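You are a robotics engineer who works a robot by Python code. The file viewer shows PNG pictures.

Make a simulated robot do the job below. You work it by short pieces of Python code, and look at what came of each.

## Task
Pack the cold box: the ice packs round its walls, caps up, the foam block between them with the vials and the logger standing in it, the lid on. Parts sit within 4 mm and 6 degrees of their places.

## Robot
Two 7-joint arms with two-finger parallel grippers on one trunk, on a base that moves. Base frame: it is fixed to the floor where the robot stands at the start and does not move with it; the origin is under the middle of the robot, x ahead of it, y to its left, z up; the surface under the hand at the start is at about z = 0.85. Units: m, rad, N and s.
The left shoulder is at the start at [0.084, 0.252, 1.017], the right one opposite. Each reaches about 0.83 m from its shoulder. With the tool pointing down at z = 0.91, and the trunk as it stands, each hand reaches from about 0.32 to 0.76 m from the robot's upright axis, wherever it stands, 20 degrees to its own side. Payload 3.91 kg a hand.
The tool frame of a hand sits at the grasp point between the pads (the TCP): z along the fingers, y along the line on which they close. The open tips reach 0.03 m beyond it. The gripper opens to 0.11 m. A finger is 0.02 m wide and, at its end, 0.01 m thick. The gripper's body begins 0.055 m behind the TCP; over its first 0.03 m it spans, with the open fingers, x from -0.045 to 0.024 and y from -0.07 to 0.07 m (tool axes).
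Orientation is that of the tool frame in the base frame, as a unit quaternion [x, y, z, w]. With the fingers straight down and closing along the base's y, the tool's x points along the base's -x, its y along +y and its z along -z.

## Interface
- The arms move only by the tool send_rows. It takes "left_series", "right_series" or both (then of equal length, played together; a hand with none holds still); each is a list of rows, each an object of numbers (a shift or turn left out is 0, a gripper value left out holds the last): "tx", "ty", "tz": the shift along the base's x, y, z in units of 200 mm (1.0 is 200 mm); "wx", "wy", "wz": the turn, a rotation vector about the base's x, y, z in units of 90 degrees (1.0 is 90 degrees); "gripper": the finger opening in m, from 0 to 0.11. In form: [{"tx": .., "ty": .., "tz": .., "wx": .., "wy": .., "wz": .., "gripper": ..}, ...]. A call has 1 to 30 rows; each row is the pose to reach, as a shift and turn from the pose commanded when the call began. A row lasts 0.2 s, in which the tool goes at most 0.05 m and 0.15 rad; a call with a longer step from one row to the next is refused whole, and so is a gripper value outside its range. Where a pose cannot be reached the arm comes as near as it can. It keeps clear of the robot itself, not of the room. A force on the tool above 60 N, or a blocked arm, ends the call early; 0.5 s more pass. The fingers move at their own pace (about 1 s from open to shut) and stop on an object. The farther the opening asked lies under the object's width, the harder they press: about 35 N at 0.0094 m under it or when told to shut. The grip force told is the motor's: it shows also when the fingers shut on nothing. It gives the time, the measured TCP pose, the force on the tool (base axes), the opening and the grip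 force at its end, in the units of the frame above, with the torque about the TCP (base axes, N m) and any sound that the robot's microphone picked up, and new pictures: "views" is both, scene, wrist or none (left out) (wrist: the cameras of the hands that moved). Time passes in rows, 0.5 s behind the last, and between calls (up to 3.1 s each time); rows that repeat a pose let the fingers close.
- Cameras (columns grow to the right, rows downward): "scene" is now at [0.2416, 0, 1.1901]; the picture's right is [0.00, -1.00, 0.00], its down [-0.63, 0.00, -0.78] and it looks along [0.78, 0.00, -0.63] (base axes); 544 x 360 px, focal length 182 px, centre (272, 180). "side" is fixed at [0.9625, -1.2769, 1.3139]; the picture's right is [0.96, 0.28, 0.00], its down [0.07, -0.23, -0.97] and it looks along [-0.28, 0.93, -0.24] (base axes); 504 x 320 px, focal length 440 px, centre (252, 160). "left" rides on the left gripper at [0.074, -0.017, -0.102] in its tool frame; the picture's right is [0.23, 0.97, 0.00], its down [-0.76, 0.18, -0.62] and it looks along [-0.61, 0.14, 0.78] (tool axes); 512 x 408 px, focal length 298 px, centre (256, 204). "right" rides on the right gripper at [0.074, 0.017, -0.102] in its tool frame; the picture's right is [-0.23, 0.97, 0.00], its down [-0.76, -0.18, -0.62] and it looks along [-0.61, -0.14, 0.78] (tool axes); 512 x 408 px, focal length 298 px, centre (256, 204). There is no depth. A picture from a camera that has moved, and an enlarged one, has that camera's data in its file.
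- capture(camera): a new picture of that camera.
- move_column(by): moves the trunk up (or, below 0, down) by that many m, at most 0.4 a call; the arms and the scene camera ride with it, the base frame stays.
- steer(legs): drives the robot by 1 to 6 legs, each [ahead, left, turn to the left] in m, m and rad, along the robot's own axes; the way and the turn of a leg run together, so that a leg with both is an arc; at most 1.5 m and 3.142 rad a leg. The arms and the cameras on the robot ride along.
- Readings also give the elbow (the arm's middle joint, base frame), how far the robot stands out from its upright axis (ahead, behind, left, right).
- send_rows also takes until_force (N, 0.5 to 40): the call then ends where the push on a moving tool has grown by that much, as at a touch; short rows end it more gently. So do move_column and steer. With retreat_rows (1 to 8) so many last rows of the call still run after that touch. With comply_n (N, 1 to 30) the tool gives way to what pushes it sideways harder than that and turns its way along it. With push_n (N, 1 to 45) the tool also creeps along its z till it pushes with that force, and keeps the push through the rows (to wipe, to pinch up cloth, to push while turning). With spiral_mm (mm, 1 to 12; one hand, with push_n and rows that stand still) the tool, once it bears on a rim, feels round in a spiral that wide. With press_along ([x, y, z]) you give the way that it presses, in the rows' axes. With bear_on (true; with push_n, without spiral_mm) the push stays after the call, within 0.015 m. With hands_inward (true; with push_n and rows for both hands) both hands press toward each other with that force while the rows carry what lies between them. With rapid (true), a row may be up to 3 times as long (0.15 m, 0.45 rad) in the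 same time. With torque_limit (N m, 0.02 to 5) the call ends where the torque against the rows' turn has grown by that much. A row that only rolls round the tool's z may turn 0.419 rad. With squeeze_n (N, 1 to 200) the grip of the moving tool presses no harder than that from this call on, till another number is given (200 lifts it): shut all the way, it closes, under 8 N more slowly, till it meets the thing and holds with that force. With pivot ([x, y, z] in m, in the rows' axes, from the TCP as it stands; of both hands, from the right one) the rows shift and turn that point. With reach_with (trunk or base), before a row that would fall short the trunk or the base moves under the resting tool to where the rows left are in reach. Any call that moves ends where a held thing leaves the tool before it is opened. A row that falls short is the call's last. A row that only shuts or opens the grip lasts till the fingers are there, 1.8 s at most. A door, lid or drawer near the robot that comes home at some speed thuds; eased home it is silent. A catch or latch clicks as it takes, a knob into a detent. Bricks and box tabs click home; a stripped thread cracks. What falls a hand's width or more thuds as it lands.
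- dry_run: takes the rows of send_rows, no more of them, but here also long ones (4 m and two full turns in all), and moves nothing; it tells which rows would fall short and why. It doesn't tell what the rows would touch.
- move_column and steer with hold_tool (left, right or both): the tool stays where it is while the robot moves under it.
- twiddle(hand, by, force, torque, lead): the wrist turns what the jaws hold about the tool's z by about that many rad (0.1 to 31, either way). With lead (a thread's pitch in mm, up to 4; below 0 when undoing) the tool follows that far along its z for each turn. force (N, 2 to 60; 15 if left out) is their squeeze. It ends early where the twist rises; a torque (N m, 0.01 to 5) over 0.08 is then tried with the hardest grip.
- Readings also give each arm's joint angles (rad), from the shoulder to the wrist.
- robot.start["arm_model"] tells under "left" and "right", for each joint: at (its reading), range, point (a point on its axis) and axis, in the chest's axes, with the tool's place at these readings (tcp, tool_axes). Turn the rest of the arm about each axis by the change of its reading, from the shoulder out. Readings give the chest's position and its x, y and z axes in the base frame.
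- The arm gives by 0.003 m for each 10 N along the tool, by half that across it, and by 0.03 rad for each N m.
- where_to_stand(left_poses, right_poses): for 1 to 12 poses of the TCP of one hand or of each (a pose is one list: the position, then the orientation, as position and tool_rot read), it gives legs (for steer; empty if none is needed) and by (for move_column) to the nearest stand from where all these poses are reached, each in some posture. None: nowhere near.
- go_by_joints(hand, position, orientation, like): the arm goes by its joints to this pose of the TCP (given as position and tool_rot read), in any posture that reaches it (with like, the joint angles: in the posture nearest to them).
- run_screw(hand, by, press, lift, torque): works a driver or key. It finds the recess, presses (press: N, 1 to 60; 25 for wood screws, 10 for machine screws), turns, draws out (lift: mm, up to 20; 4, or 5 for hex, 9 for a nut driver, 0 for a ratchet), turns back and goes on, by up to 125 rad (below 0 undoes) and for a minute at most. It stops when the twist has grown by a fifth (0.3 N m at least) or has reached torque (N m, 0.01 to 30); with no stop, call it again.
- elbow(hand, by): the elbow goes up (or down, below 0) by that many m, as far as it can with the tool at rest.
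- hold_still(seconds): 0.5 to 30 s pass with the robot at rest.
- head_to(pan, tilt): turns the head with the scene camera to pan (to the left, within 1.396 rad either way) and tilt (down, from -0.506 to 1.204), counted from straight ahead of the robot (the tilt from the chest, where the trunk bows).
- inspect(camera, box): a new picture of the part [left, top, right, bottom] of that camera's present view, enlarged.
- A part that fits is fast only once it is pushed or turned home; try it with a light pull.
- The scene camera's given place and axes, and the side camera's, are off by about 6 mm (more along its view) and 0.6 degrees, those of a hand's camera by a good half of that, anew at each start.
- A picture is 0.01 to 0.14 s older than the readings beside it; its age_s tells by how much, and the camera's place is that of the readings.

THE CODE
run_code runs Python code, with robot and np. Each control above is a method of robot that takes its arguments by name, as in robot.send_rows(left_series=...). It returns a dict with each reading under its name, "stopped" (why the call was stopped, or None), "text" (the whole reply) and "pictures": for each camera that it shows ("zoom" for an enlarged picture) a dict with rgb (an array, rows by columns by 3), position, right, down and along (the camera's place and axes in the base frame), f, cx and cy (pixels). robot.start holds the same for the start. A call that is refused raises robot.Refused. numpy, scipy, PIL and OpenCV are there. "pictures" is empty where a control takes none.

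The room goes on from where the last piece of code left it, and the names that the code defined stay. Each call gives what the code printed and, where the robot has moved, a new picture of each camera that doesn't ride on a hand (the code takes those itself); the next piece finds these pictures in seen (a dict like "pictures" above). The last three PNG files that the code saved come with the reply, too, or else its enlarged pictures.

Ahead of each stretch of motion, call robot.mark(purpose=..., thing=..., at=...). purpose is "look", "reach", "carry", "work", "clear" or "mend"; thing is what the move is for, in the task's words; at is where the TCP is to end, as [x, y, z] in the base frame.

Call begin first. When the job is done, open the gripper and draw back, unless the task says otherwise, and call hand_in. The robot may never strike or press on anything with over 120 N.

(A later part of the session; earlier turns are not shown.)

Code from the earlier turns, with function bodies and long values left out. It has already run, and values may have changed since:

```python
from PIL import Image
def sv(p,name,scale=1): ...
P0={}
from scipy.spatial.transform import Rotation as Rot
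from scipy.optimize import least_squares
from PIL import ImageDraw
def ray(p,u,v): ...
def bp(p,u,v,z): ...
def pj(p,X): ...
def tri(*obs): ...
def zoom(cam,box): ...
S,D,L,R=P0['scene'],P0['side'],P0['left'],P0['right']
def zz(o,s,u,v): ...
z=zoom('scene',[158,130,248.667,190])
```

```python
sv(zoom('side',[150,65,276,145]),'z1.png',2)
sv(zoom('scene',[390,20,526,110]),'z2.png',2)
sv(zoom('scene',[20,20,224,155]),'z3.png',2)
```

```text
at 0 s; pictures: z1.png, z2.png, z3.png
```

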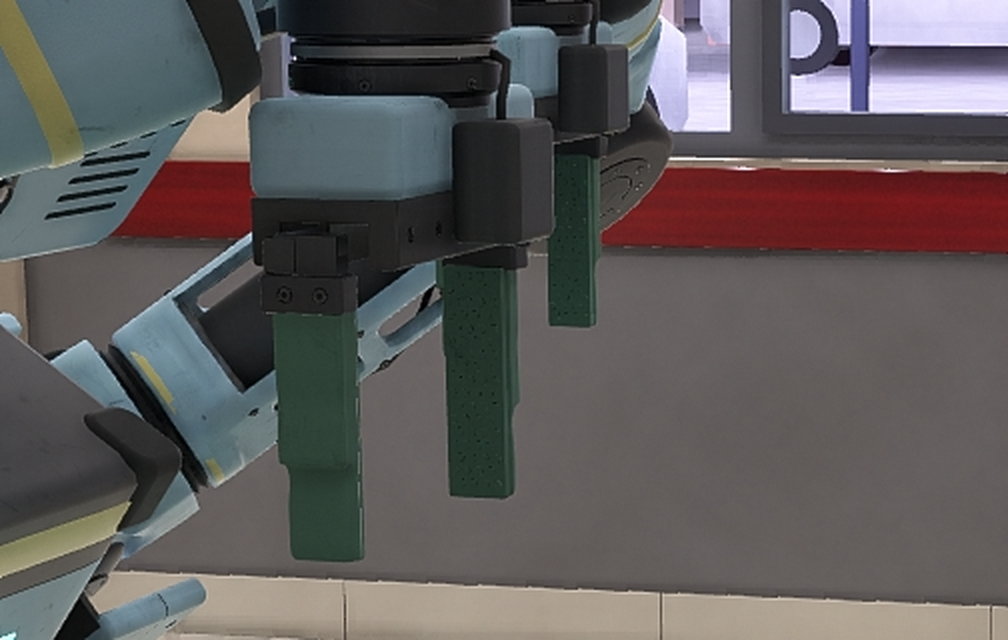

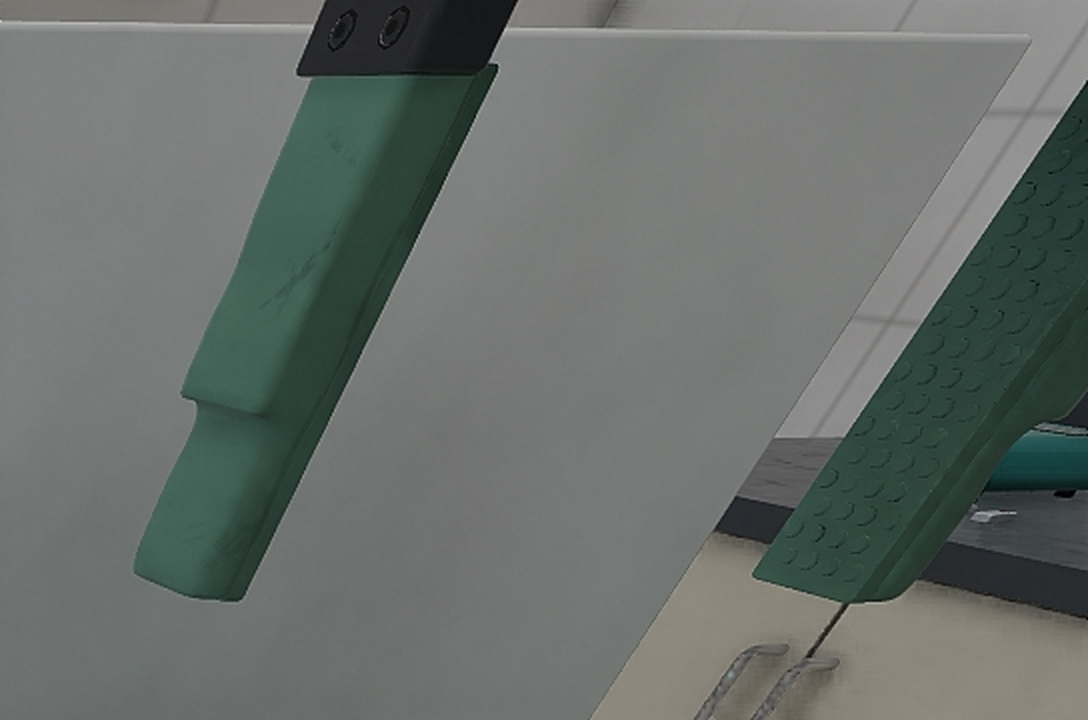

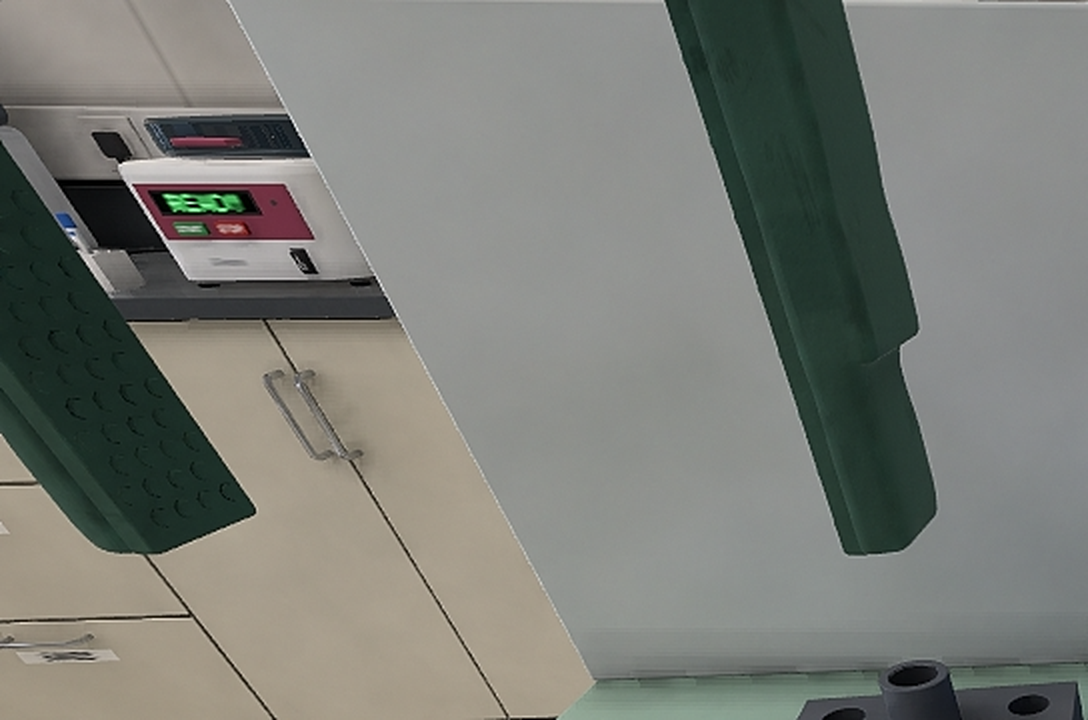

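```python
sv(zoom('side',[170,145,254,198.333]),'z1.png',2)
sv(zoom('right',[384,45,512,147]),'z2.png',2)
sv(zoom('right',[280,150,408,252]),'z3.png',2)
```

```text
at 0 s; pictures: z1.png, z2.png, z3.png
```

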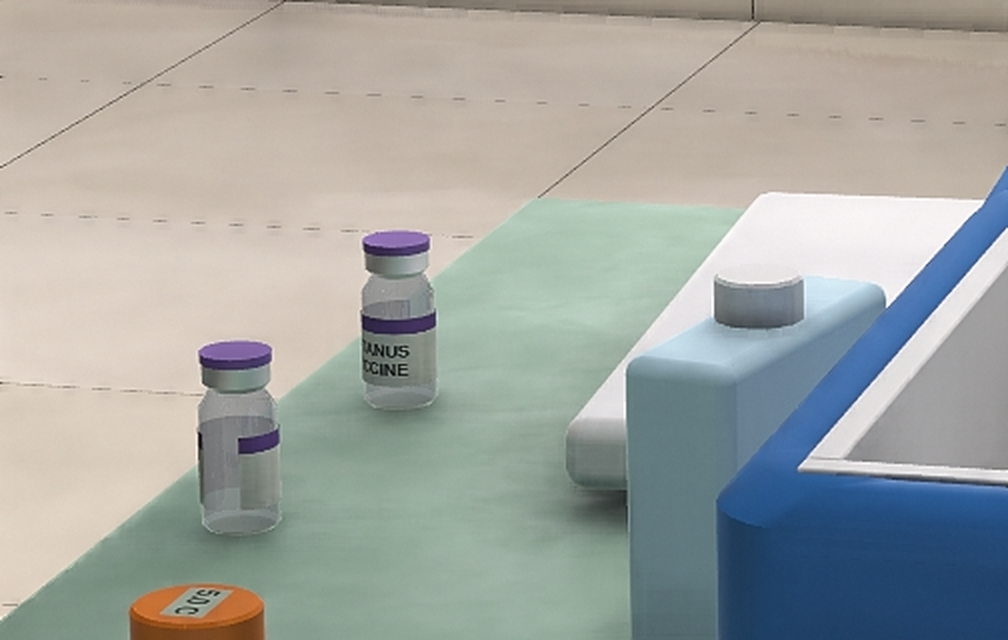

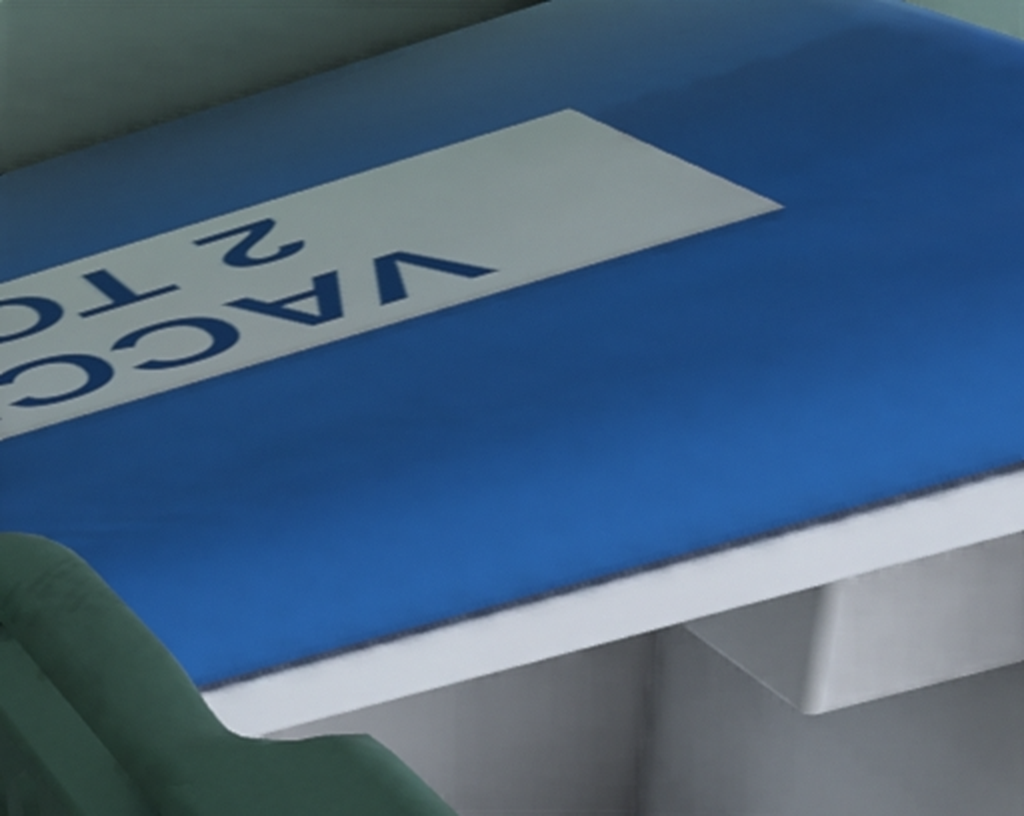

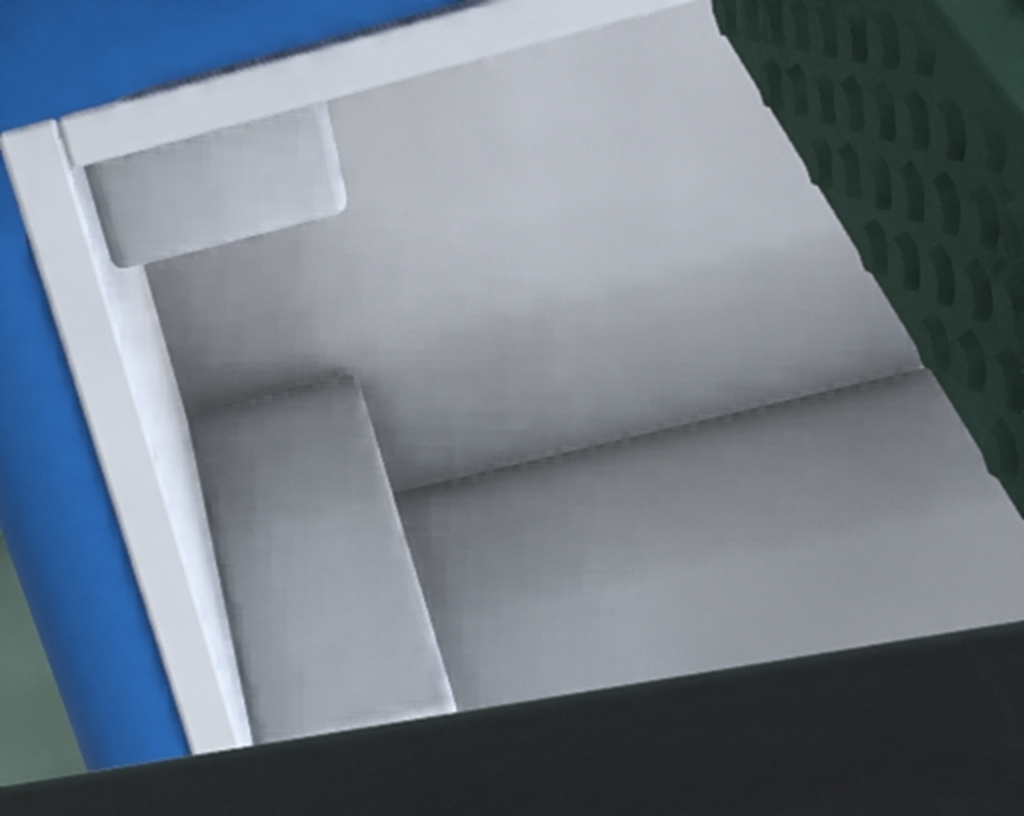

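```python
def cat(*ps):
    return {'rgb':np.concatenate([p['rgb'] for p in ps],1)}
a=zoom('right',[100,150,185.333,218]);b=zoom('right',[345,100,430.333,168]);print(a['f'],a['cx'],a['cy'],b['cx'],b['cy'])
sv(cat(a,b),'z1.png',1.5)
a=zoom('left',[90,100,175.333,168]);b=zoom('left',[330,150,415.333,218])
sv(cat(a,b),'z2.png',1.5)
sv(zoom('left',[215,30,471,234]),'z3.png',2)
for h,P in (('left',L),('right',R)):
    p=np.array(robot.start[h+'_position']);Rm=Rot.from_quat(robot.start[h+'_tool_rot']).as_matrix()
    print(h,Rm.T@(P['position']-p))
    for sx in (1,-1):
        for sy in (1,-1):
            X=p+Rm@np.array([sx*.01,sy*.055,.03])
            print(sx,sy,pj(P,X).round(1),pj(S,X).round(1),pj(D,X).round(1))
```

```text
1787.4 936.1 324.0 -533.9 624.0
left [ 0.0735 -0.0191 -0.1018]
1 1 [369.6 163.4] [ 61.9 119.1] [217.2 105.1]
1 -1 [148.7 116.6] [186.1 119.1] [205.3 108.8]
-1 1 [353.  194.1] [ 80.4 111.5] [222.5 105.3]
-1 -1 [148.4 154.3] [193.6 111.5] [211. 109.]
right [ 0.0738      0.01549917 -0.1004312 ]
1 1 [372.2 115.9] [427.8  90.4] [205.5 126.1]
1 -1 [148.4 164.1] [505.   90.2] [187.9 133.2]
-1 1 [371.8 154. ] [419.   87.1] [212.7 126.4]
-1 -1 [164.8 195. ] [491.9  87. ] [195.6 133.7]
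at 0 s; pictures: z1.png, z2.png, z3.png
```

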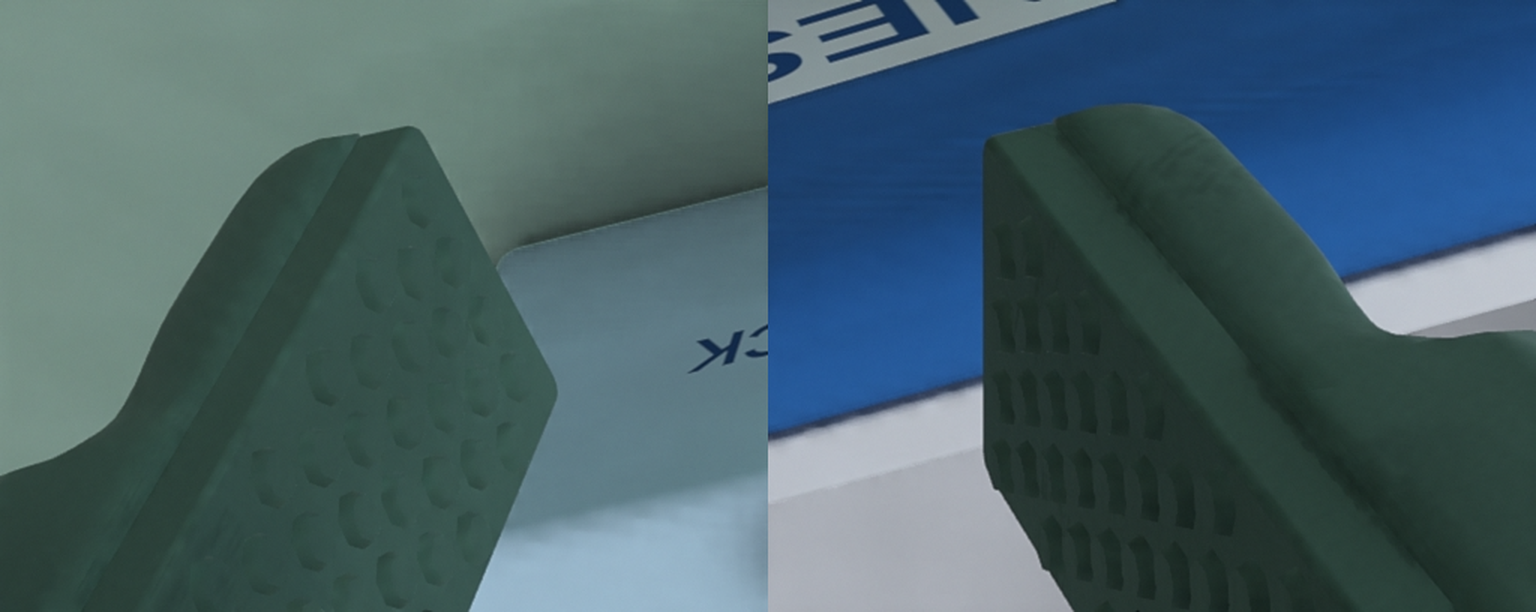

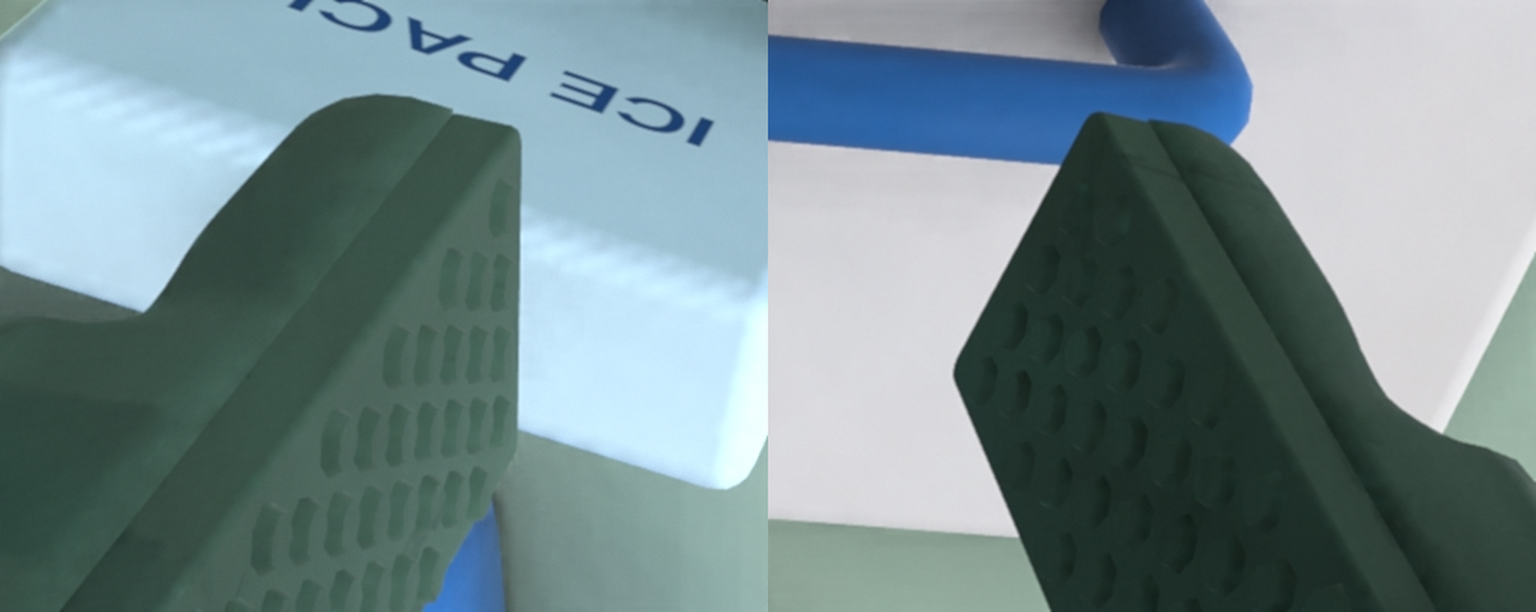

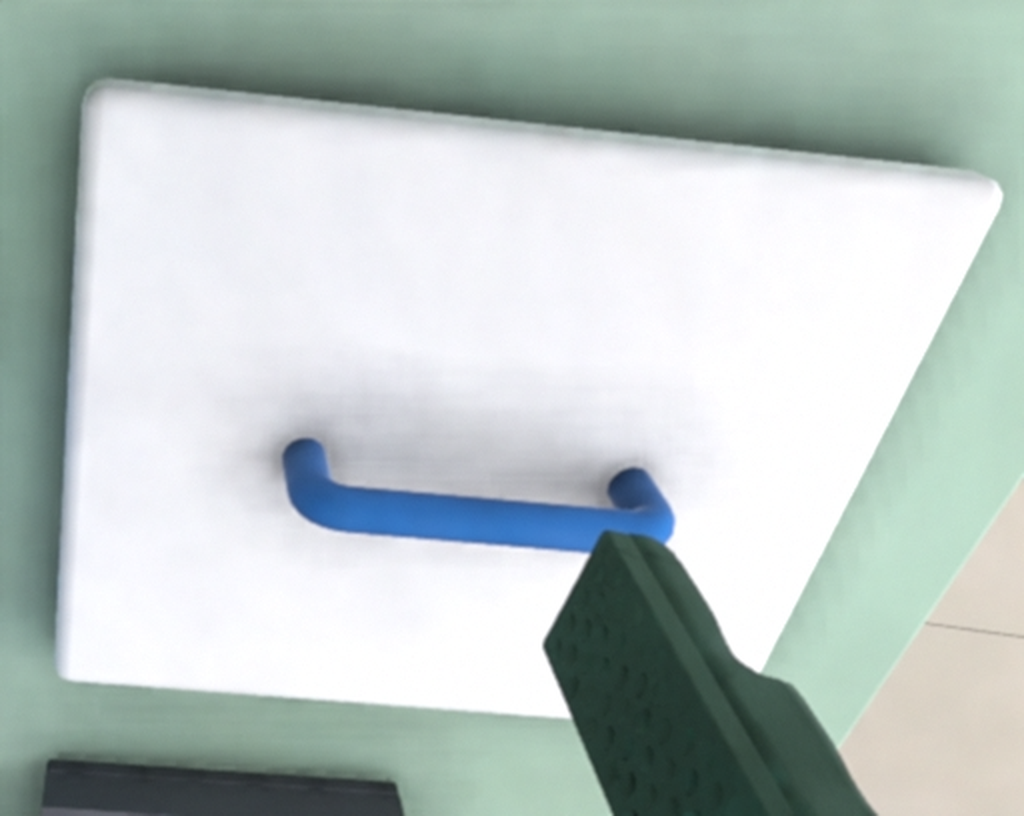

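```python
np.set_printoptions(precision=4,suppress=True,linewidth=150)
CAMS=['scene','side','left','right']
CAL={c:np.zeros(6) for c in CAMS}
def cor(cam,p,cal=None):
    c=CAL[cam] if cal is None else cal
    M=np.stack([p['right'],p['down'],p['along']],1)
    U,_,Vt=np.linalg.svd(M);M=U@Vt
    M2=M@Rot.from_rotvec(c[3:]).as_matrix()
    q=dict(p);q['position']=np.array(p['position'])+M@c[:3];q['right'],q['down'],q['along']=M2.T
    return q
OBS=[] # cam,pic,name,(u,v),sigma
def ob(cam,p,name,uv,s=0.25): OBS.append((cam,p,name,np.array(uv,float),s))
FIX={}
for h in ('left','right'):
    p=np.array(robot.start[h+'_position']);Rm=Rot.from_quat(robot.start[h+'_tool_rot']).as_matrix()
    for sx in (1,-1):
        for sy in (1,-1): FIX[(h,sx,sy)]=(p,Rm,sx,sy)
for k,uv in {(1,-1):(146.2,163.6),(-1,-1):(162.2,193.6),(1,1):(369,115.3),(-1,1):(369,152.2)}.items(): ob('right',R,('right',)+k,uv,.5)
for k,uv in {(1,-1):(147.9,114.2),(-1,-1):(147.6,151.1),(1,1):(366.3,162.1),(-1,1):(350.3,191.6)}.items(): ob('left',L,('left',)+k,uv,.5)
for k,uv in {('right',1,1):(420.4,95.25),('right',1,-1):(496,95.4),('right',-1,-1):(483.75,92.25),('left',1,1):(49.6,124.1),('left',-1,1):(68.4,116.4),('left',1,-1):(178.3,124.25)}.items(): ob('scene',S,k,uv,.5)
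for k,uv in {('right',1,1):(206.25,127),('right',-1,1):(213.4,127.3),('right',-1,-1):(195.5,135),('left',1,1):(218.75,105.75),('left',-1,1):(223.9,105.9)}.items(): ob('side',D,k,uv,.35)
for n,a,b in [('NL',(132,352),(295,164)),('NR',(1002,317),(132,351)),('FR',(724,86),(741,389)),('FL',(78,104),(797,188))]:
    ob('scene',S,n,zz((260,105),8,*a));ob('side',D,n,zz((220,140),8,*b))
ob('right',R,'NR',zz((250,100),8,239,535))
for n,a,b in [('lTL',(283,510),zz((384,45),8,785,207)),('lTR',(846,484),zz((250,100),8,484,174)),('lBR',(794,613),zz((250,100),8,437,40)),('lBL',(268,643),zz((384,45),8,569,108))]:
    ob('scene',S,n,zz((260,105),8,*a));ob('right',R,n,b)
# caps (top centres)
ob('scene',S,'capB',zz((340,170),8,699,130));ob('right',R,'capB',zz((145,0),8,494,505));ob('side',D,'capB',zz((150,170),8,324,242))
ob('scene',S,'capC',zz((340,105),8,576,314));ob('right',R,'capC',zz((140,150),6.667,370,443));ob('side',D,'capC',zz((210,200),6.4,252,120))
ob('scene',S,'capD',zz((340,105),8,475,193));ob('side',D,'capD',zz((210,200),6.4,530,177))
ob('scene',S,'capA',zz((200,160),8,509,220));ob('side',D,'capA',zz((170,145),12,759,278))
ob('scene',S,'log',zz((340,170),8,218,498));ob('side',D,'log',zz((170,145),12,197,603))
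ob('scene',S,'v1',zz((94,265),8,112,387));ob('side',D,'v1',zz((170,145),12,396,239))
ob('scene',S,'v2',zz((94,265),8,935,333));ob('side',D,'v2',zz((170,145),12,235,351))
ob('scene',S,'v3',zz((158,130),12,976,166));ob('side',D,'v3',zz((220,140),8,850,348),.5)
ob('scene',S,'fNL',zz((158,130),12,50,463));ob('left',L,'fNL',zz((215,170),8,815,541))
ob('scene',S,'fNR',zz((158,130),12,745,408));ob('left',L,'fNR',zz((215,170),8,84,493))
ob('scene',S,'fFR',zz((158,130),12,766,212));ob('side',D,'fFR',zz((220,140),8,884,349),.6)
ob('scene',S,'fFL',zz((158,130),12,160,255));ob('side',D,'fFL',zz((220,140),8,876,251),.4)
ob('scene',S,'tI',zz((200,160),8,391,386),.4);ob('left',L,'tI',zz((90,100),9,695,145),.4)
ob('scene',S,'tK',zz((200,160),8,622,430),.4);ob('left',L,'tK',zz((0,70),5,594,131),.4)
def Rz(a): return Rot.from_euler('z',a).as_matrix()
PAR={'bx':.708,'by':-.128,'bz':.988,'byaw':.07,'bw':.096,'bl':.127,'fx':.81,'fy':.26,'fz':.88,'fyaw':.1,'fw':.05,'fl':.08,'tx':.01,'ty':.055,'tz':.03,'capz':.96,'vz':.9}
SG={'NL':(-1,1),'NR':(-1,-1),'FR':(1,-1),'FL':(1,1)}
def model(n,q,free):
    if n in FIX:
        p,Rm,sx,sy=FIX[n];return p+Rm@np.array([sx*q['tx'],sy*q['ty'],q['tz']])
    if n in SG: return np.array([q['bx'],q['by'],q['bz']])+Rz(q['byaw'])@np.array([SG[n][0]*q['bw'],SG[n][1]*q['bl'],0])
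    if n[0]=='f' and n[1:] in SG: s=SG[n[1:]];return np.array([q['fx'],q['fy'],q['fz']])+Rz(q['fyaw'])@np.array([s[0]*q['fw'],s[1]*q['fl'],0])
    return free.get(n) if free is not None else None
EXTRA=[]
def BA(verbose=True):
    global PTS
    fn=[]
    for o in OBS:
        if model(o[2],PAR,None) is None and o[2] not in fn: fn.append(o[2])
    f0=[tri(*[(cor(o[0],o[1]),*o[3]) for o in OBS if o[2]==n])[0] for n in fn]
    ks=list(PAR)
    x0=np.concatenate([np.concatenate([CAL[c] for c in CAMS]),[PAR[k] for k in ks],np.ravel(f0)])
    def un(x):
        return {c:x[6*i:6*i+6] for i,c in enumerate(CAMS)},dict(zip(ks,x[24:24+len(ks)])),dict(zip(fn,x[24+len(ks):].reshape(-1,3)))
    def res(x):
        cal,q,fr=un(x);r=[];cc={}
        for cam,p,n,uv,s in OBS:
            if id(p) not in cc: cc[id(p)]=cor(cam,p,cal[cam])
            r+=list((pj(cc[id(p)],model(n,q,fr))-uv)/s)
        for c in CAMS:
            k=1 if c in('scene','side') else .55
            r+=list(cal[c][:3]/(.005*k))+list(cal[c][3:]/(.008*k))
        r+=[(q['tx']-.01)/.0005,(q['ty']-.055)/.0003,(q['tz']-.03)/.002]
        for n in fn:
            if n.startswith('cap'): r.append((fr[n][2]-q['capz'])/.0002)
            if n in('v1','v2','v3','v4'): r.append((fr[n][2]-q['vz'])/.0002)
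        r+=[(fr['lTL'][2]-fr['lTR'][2])/.0002,(fr['lBL'][2]-fr['lBR'][2])/.0002]+list((fr['lTL']-fr['lBL'])[:2]/.0002)+list((fr['lTR']-fr['lBR'])[:2]/.0002)
        for e in EXTRA: r+=list(e(q,fr))
        return np.array(r)
    so=least_squares(res,x0,x_scale=.01,loss='soft_l1',f_scale=2)
    cal,q,fr=un(so.x);CAL.update(cal);PAR.update(q);PTS=fr
    sd=un(np.sqrt(np.diag(np.linalg.inv(so.jac.T@so.jac))))
    if verbose:
        print('cost',so.cost,len(so.fun))
        for c in CAMS: print(c,CAL[c],sd[0][c])
        print({k:(round(float(v),4),round(float(sd[1][k]),4)) for k,v in q.items()})
        for n in fn: print(n,fr[n],sd[2][n])
        for i,o in enumerate(OBS):
            e=so.fun[2*i:2*i+2]
            if np.abs(e).max()>2: print('big',o[0],o[2],e*o[4])
BA()
```

```text
cost 13.813282783464512 172
scene [ 0.0042 -0.0041  0.0018  0.0027  0.0142  0.0012] [0.0007 0.0012 0.0009 0.0016 0.0014 0.001 ]
side [ 0.0066  0.0001  0.0045  0.0013 -0.0074  0.0004] [0.0018 0.002  0.0034 0.0013 0.0015 0.0017]
left [ 0.0003  0.0004 -0.0017 -0.0029  0.0045 -0.0057] [0.0004 0.0009 0.0012 0.0024 0.0019 0.0018]
right [ 0.0014  0.0003 -0.0004  0.0018 -0.0006  0.001 ] [0.0004 0.0009 0.0011 0.0025 0.0023 0.0015]
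{'bx': (0.7077, 0.0008), 'by': (-0.139, 0.0004), 'bz': (0.9931, 0.0015), 'byaw': (0.0802, 0.0022), 'bw': (0.0949, 0.0004), 'bl': (0.1268, 0.0003), 'fx': (0.7457, 0.0015), 'fy': (0.2338, 0.0009), 'fz': (0.8831, 0.0019), 'fyaw': (0.1467, 0.0043), 'fw': (0.0508, 0.0007), 'fl': (0.0822, 0.0004), 'tx': (0.0098, 0.0001), 'ty': (0.0554, 0.0002), 'tz': (0.0312, 0.0014), 'capz': (0.9557, 0.0015), 'vz': (0.9021, 0.0017)}
lTL [ 0.5884 -0.0641  0.9495] [0.0008 0.0005 0.0015]
lTR [ 0.6019 -0.2328  0.9495] [0.0007 0.0004 0.0015]
lBR [ 0.6019 -0.2328  0.8995] [0.0007 0.0005 0.0016]
lBL [ 0.5884 -0.0641  0.8995] [0.0008 0.0005 0.0016]
capB [ 0.519  -0.3212  0.9557] [0.0005 0.0005 0.0015]
capC [ 0.6962 -0.3987  0.9557] [0.0009 0.0009 0.0015]
capD [ 0.7986 -0.4214  0.9557] [0.0011 0.0011 0.0015]
capA [0.5163 0.0072 0.9556] [0.0008 0.0006 0.0015]
log [ 0.4391 -0.1791  0.9163] [0.0007 0.0007 0.0016]
v1 [0.3253 0.2093 0.9022] [0.0006 0.0009 0.0017]
v2 [0.3317 0.0756 0.9021] [0.0005 0.0006 0.0017]
v3 [0.8009 0.0969 0.9021] [0.0018 0.001  0.0017]
tI [0.5041 0.0389 0.9085] [0.0015 0.0006 0.0027]
tK [ 0.4961 -0.0211  0.9004] [0.0016 0.0008 0.0028]
at 0 s; pictures: none, as the robot has not moved
```

```python
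def upd():
    global Sc,Dc,Lc,Rc,BC,BR
    Sc,Dc,Lc,Rc=[cor(c,P0[c]) for c in CAMS]
    BC=np.array([PAR['bx'],PAR['by'],0]);BR=Rz(PAR['byaw'])
upd()
def tob(X): return BR.T@(np.asarray(X)-BC)
def frb(x,y,z): return BC+BR@np.array([x,y,z])
def bplane(p,u,v,n,X0):
    o,d=ray(p,u,v);return o+d*((X0-o)@n)/(d@n)
bz=PAR['bz']
for a in [(158,337),(965,306),(713,93),(101,110)]: print('inner',tob(bp(Sc,*zz((260,105),8,*a),bz)))
print('inner R',tob(bp(Rc,*zz((250,100),8,315,568),bz)))
# post FL inner top corner
print('postFL',tob(tri((Sc,*zz((260,105),8,201,208)),(Dc,*zz((220,140),8,667,273)))[0]))
X=tri((Sc,*zz((260,105),8,643,195)),(Rc,*zz((280,150),8,457,712)));print('postFR',tob(X[0]),X[1])
zp=0.965
for zp in (.963,.968):
    print('postNR',tob(bp(Rc,*zz((250,100),8,588,610),zp)),tob(bp(Rc,*zz((250,100),8,358,670),zp)),'NL',tob(bp(Rc,*zz((384,45),8,806,716),zp)))
print('floor',tob(bplane(Rc,*zz((280,150),8,400,493),BR[:,0],frb(.089,0,0))),tob(bplane(Rc,*zz((280,150),8,920,367),BR[:,0],frb(.089,0,0))))
for zf in (.858,.862,.866): print(tob(bp(Rc,*zz((280,150),8,356,373),zf)))
FC=np.array([PAR['fx'],PAR['fy'],0]);FRm=Rz(PAR['fyaw'])
for a in [(196,393),(241,296),(642,359),(658,266),(143,402),(250,384)]: print('hole',FRm.T@(bp(Sc,*zz((158,130),12,*a),PAR['fz'])-FC))
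print('hole L',FRm.T@(bp(Lc,*zz((215,170),8,674,615),PAR['fz'])-FC))
for a in [(399,201),(321,210),(477,192),(342,208),(457,194)]: print('tube',FRm.T@(bplane(Sc,*zz((158,130),12,*a),FRm[:,0],FC)-FC))
for a in [(100,568),(765,512),(88,540)]: print('foam bottom',FRm.T@(bplane(Sc,*zz((158,130),12,*a),FRm[:,0],FC-FRm[:,0]*.05)-FC))
print('v4',bp(Dc,*zz((210,200),6.4,809,163),PAR['vz']),bp(Dc,*zz((210,200),6.4,803,290),.85))
print('v2 bottom',bplane(Dc,*zz((170,145),12,242,520),np.array([0,1,0]),PTS['v2']),bplane(Dc,*zz((170,145),12,197,430),np.array([0,1,0]),PTS['v2']),bplane(Dc,*zz((170,145),12,279,430),np.array([0,1,0]),PTS['v2']))
print('wall',bp(Sc,*zz((340,105),8,848,250),.85),bp(Sc,*zz((20,20),5.333,596,682),.85))
W=bp(Sc,*zz((340,105),8,848,250),.85);print(bplane(Sc,*zz((390,20),8,1031,37),np.array([1,0,0]),W))
print('front edge',bp(Sc,544,314,.85),bp(Sc,170,358,.85))
```

```text
inner [-0.0875  0.1189  0.9931]
inner [-0.0873 -0.1199  0.9931]
inner [ 0.0888 -0.1198  0.9931]
inner [0.0876 0.1184 0.9931]
inner R [-0.0871 -0.1188  0.9931]
postFL [0.0516 0.0847 0.9692]
postFR [ 0.0554 -0.0848  0.9674] [np.float64(0.0004137531800197094), np.float64(0.00041375318001963694)]
postNR [-0.0485 -0.0844  0.963 ] [-0.0484 -0.119   0.963 ] NL [-0.0483  0.088   0.963 ]
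postNR [-0.052  -0.0847  0.968 ] [-0.0519 -0.1187  0.968 ] NL [-0.0519  0.0848  0.968 ]
floor [ 0.089  -0.0811  0.8728] [0.089  0.0243 0.8718]
[ 0.0666 -0.0839  0.858 ]
[ 0.0634 -0.0841  0.862 ]
[ 0.0602 -0.0842  0.866 ]
hole [-0.0238  0.0553  0.8831]
hole [0.0241 0.0553 0.8831]
hole [-0.0239 -0.0545  0.8831]
hole [ 0.0243 -0.0542  0.8831]
hole [-0.0262  0.0674  0.8831]
hole [-0.0215  0.0428  0.8831]
hole L [-0.0238  0.0547  0.8831]
tube [-0.      0.0005  0.9205]
tube [-0.      0.0197  0.9195]
tube [ 0.     -0.0188  0.9216]
tube [-0.      0.0146  0.9196]
tube [-0.     -0.0139  0.9214]
foam bottom [-0.05    0.0822  0.8501]
foam bottom [-0.05   -0.0818  0.8498]
foam bottom [-0.05   0.082  0.859]
v4 [ 0.8723 -0.25    0.9021] [ 0.8723 -0.2505  0.85  ]
v2 bottom [0.3316 0.0756 0.8508] [0.3183 0.0756 0.8771] [0.3444 0.0756 0.8793]
wall [ 0.9726 -0.7713  0.85  ] [0.866 0.517 0.85 ]
[ 0.9726 -0.7716  1.2192]
front edge [ 0.3322 -0.4379  0.85  ] [0.2883 0.1302 0.85  ]
at 0 s; pictures: none, as the robot has not moved
```

```python
def Q(yaw,tilt=0):
    return (Rot.from_euler('z',yaw)*Rot.from_euler('y',-tilt)*Rot.from_quat([0,1,0,0]))
def pose(p,yaw,tilt=0): return [float(x) for x in list(p)+list(Q(yaw,tilt).as_quat())]
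by=PAR['byaw']
tests={'packD':dict(right_poses=[pose([.7986,-.4214,.976],.2),pose([.7986,-.4214,1.14],.2),pose(frb(.07,0,1.14),by),pose(frb(.07,0,.998),by)]),
'v4':dict(right_poses=[pose([.872,-.25,.915],by),pose([.872,-.25,1.08],by)]),
'packC':dict(right_poses=[pose([.696,-.399,.976],by),pose([.696,-.399,1.14],by),pose(frb(-.07,0,1.14),by)]),
'packB':dict(right_poses=[pose([.519,-.321,.976],-.8),pose(frb(0,-.102,1.14),by-np.pi/2),pose(frb(0,-.102,.998),by-np.pi/2)]),
'packA':dict(left_poses=[pose([.516,.007,.976],-.15),pose(frb(0,.102,1.14),by-np.pi/2),pose(frb(0,.102,.998),by-np.pi/2)]),
'foam':dict(left_poses=[pose([.7457,.234,.93],.147),pose([.7457,.234,1.09],.147),pose(frb(0,0,1.09),by),pose(frb(0,0,.95),by)]),
'v3':dict(left_poses=[pose([.801,.097,.915],by),pose(frb(.024,.055,.945),by)]),
'v1':dict(left_poses=[pose([.325,.209,.915],0)]),
'v2':dict(left_poses=[pose([.3317,.0756,.915],0)]),
'log':dict(right_poses=[pose([.439,-.179,.93],0)]),
}
for k,v in tests.items():
    r=robot.where_to_stand(**v);print(k,r['text'])
sv(zoom('side',[0,100,300,320]),'z1.png',2)
sv(zoom('scene',[340,225,544,360]),'z2.png',1)
```

```text
packD legs: [[0.225, -0.075, 0.0], [0.0, 0.0, 0.262]]
by: 0.1
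v4 legs: [[0.225, 0.0, 0.0], [0.0, 0.0, 0.524]]
by: 0.2
packC legs: [[0.225, 0.0, 0.0]]
by: 0.1
packB legs: [[0.225, 0.075, 0.0]]
by: 0.1
packA legs: [[0.225, -0.075, 0.0]]
by: 0.1
foam legs: [[0.225, -0.15, 0.0]]
by: 0.1
v3 legs: [[0.15, -0.075, 0.0], [0.0, 0.0, -0.262]]
by: 0.0
v1 legs: []
by: 0.0
v2 legs: []
by: 0.0
log legs: []
by: 0.0
at 0 s; pictures: scene, side, z1.png, z2.png
```

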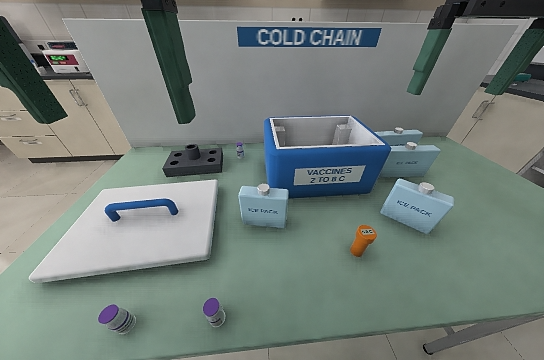

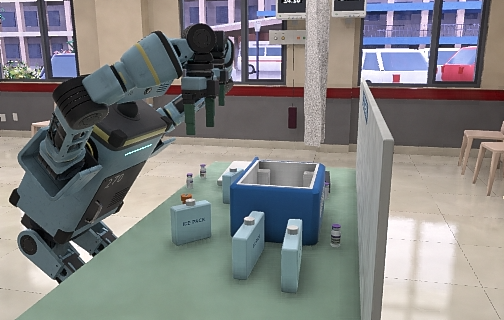

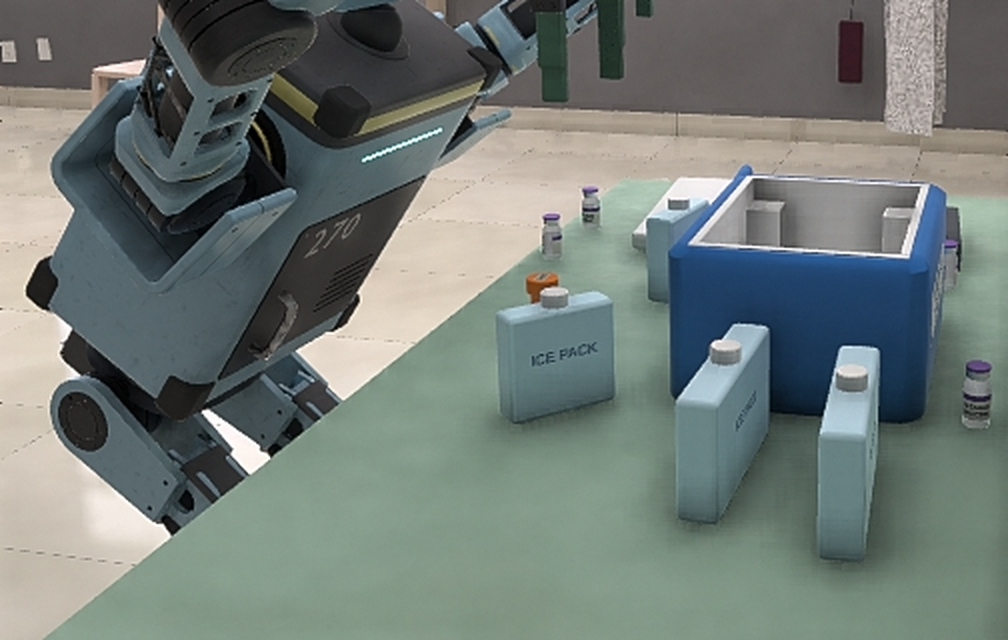

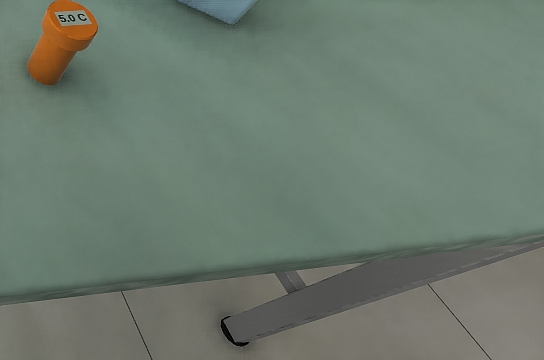

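```python
from scipy.spatial import ConvexHull
from scipy.ndimage import map_coordinates,gaussian_filter
_g=np.arange(150)+.5;_ph=np.arccos(1-2*_g/150);_th=np.pi*(1+5**.5)*_g
SPH=np.stack([np.cos(_th)*np.sin(_ph),np.sin(_th)*np.sin(_ph),np.cos(_ph)],1)
def rbox(c,Rm,h,r):
    C=np.array([[a,b,d] for a in(-1,1) for b in(-1,1) for d in(-1,1)])*(np.array(h)-r)
    return ((C[:,None]+r*SPH[None]).reshape(-1,3))@Rm.T+np.array(c)
def circ(c,r,Rm=np.eye(3),n=72):
    t=np.arange(n)*2*np.pi/n
    return np.stack([r*np.cos(t),r*np.sin(t),0*t],1)@Rm.T+np.array(c)
def hull(p,X):
    u=pj(p,X);return u[ConvexHull(u).vertices]
def edgepts(p,X,w,step=5,thr=2.5,mask=None):
    H=hull(p,X);H2=np.vstack([H,H[:1]]);seg=np.diff(H2,axis=0);l=np.linalg.norm(seg,axis=1);cl=np.r_[0,np.cumsum(l)]
    s=np.arange(0,cl[-1],step);i=np.searchsorted(cl,s,'right')-1
    t=seg[i]/l[i,None];P=H2[i]+t*(s-cl[i])[:,None];N=np.stack([t[:,1],-t[:,0]],1)
    if '_g' not in p: p['_g']=gaussian_filter(p['rgb'].astype(float),(1,1,0))
    im=p['_g'];ok=(P[:,0]>w+1)&(P[:,0]<im.shape[1]-w-1)&(P[:,1]>w+1)&(P[:,1]<im.shape[0]-w-1)
    if p.get('mask') is not None: ok&=p['mask'](P)
    P,N=P[ok],N[ok];d=np.arange(-w,w+.01,.25)
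    G=P[:,None]+d[None,:,None]*N[:,None]
    v=np.stack([map_coordinates(im[...,c],[G[...,1]-.5,G[...,0]-.5],order=1) for c in range(3)],-1)
    g=np.linalg.norm(v[:,4:]-v[:,:-4],axis=-1);k=g.argmax(1);ok=(g.max(1)>thr)&(k>0)&(k<g.shape[1]-1)
    return (P+d[k+2][:,None]*N)[ok],N[ok]
def fit(fn,x0,views,ws=(12,6,3,2),prior=None,**kw):
    # fn(x)-> dict name->points ; views: list of (pic,[names])
    x=np.array(x0,float)
    for w in ws:
        M=fn(x);E=[(p,n)+edgepts(p,M[n],w,**kw) for p,ns in views for n in ns]
        def res(x):
            M=fn(x);r=[(pj(p,M[n])@N.T).max(0)-(e*N).sum(1) for p,n,e,N in E if len(e)]
            r.append((x-np.array(x0))/(np.array(prior) if prior is not None else 1.))
            return np.concatenate(r)
        so=least_squares(res,x,loss='cauchy',f_scale=max(.5,w/5),x_scale=.01);x=so.x
    return x,np.median(np.abs(so.fun)),len(so.fun)
def over(p,Xs,scale=1,col=(255,0,0)):
    im=Image.fromarray(p['rgb'].astype(np.uint8));im=im.resize((int(im.width*scale),int(im.height*scale)),Image.LANCZOS);d=ImageDraw.Draw(im)
    for X in Xs:
        H=hull(p,X)*scale-.5;d.line([tuple(a) for a in H]+[tuple(H[0])],fill=col,width=1)
    return im
def sheet(ims,name,n=3):
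    w=max(i.width for i in ims);h=max(i.height for i in ims);o=Image.new('RGB',(w*min(n,len(ims)),h*((len(ims)+n-1)//n)))
    for k,i in enumerate(ims): o.paste(i,(w*(k%n),h*(k//n)))
    o.save(name)
def cap(cam): return cor(cam,robot.capture(camera=cam)['pictures'][cam])
def zat(cam,X,m=1.25,mx=6):
    p=cap(cam);u=pj(p,np.atleast_2d(X));lo,hi=u.min(0),u.max(0);c=(lo+hi)/2;H,W=p['rgb'].shape[:2]
    k=min(1,max((hi-lo)[0]*m/W,(hi-lo)[1]*m/H,1/mx));hw=np.array([W,H])*k/2;c=np.clip(c,hw,np.array([W,H])-hw)
    raw=zoom(cam,[max(0,c[0]-hw[0]),max(0,c[1]-hw[1]),min(W,c[0]+hw[0]),min(H,c[1]+hw[1])]);q=cor(cam,raw);q['raw']=raw;q['cam']=cam;return q
PK={};ims=[];PKV={}
for n,yaw,hl,cams in [('A',-.13,.051,['scene','left']),('B',-.6,.051,['scene','right','side']),('C',.05,.082,['scene','right','side']),('D',.17,.082,['scene','right','side'])]:
    c=PTS['cap'+n]
    fn=lambda x:{'b':rbox([x[0],x[1],(.85+x[5])/2],Rz(x[2]),[x[3],x[4],(x[5]-.85)/2],.005),'c':circ([x[0],x[1],PAR['capz']-.0005],x[6])}
    x0=[c[0],c[1],yaw,.016,hl,.944,.0125]
    vs=[(zat(k,fn(x0)['b']),['b']) for k in cams];PKV[n]=vs
    x,e,m=fit(fn,x0,vs,ws=(16,10,5,3),prior=[.0003,.0003,1,1,1,1,1]);print(n,x,e,m);PK[n]=x
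    ims+=[over(p,fn(x).values()) for p,_ in vs]
sheet(ims[:6],'z1.png');sheet(ims[6:],'z2.png')
```

```text
A [ 0.5165  0.0074 -0.133   0.016   0.0497  0.9439  0.0125] 0.49962424639852276 379
B [ 0.519  -0.3211 -0.6748  0.0155  0.0499  0.9446  0.0125] 0.5353699131708822 491
C [ 0.6964 -0.3991  0.0369  0.0159  0.0822  0.9449  0.0125] 0.2499863536533553 445
D [ 0.7987 -0.4212  0.1271  0.0158  0.0821  0.945   0.0125] 0.31283445393211196 304
at 0 s; pictures: z1.png, z2.png
```

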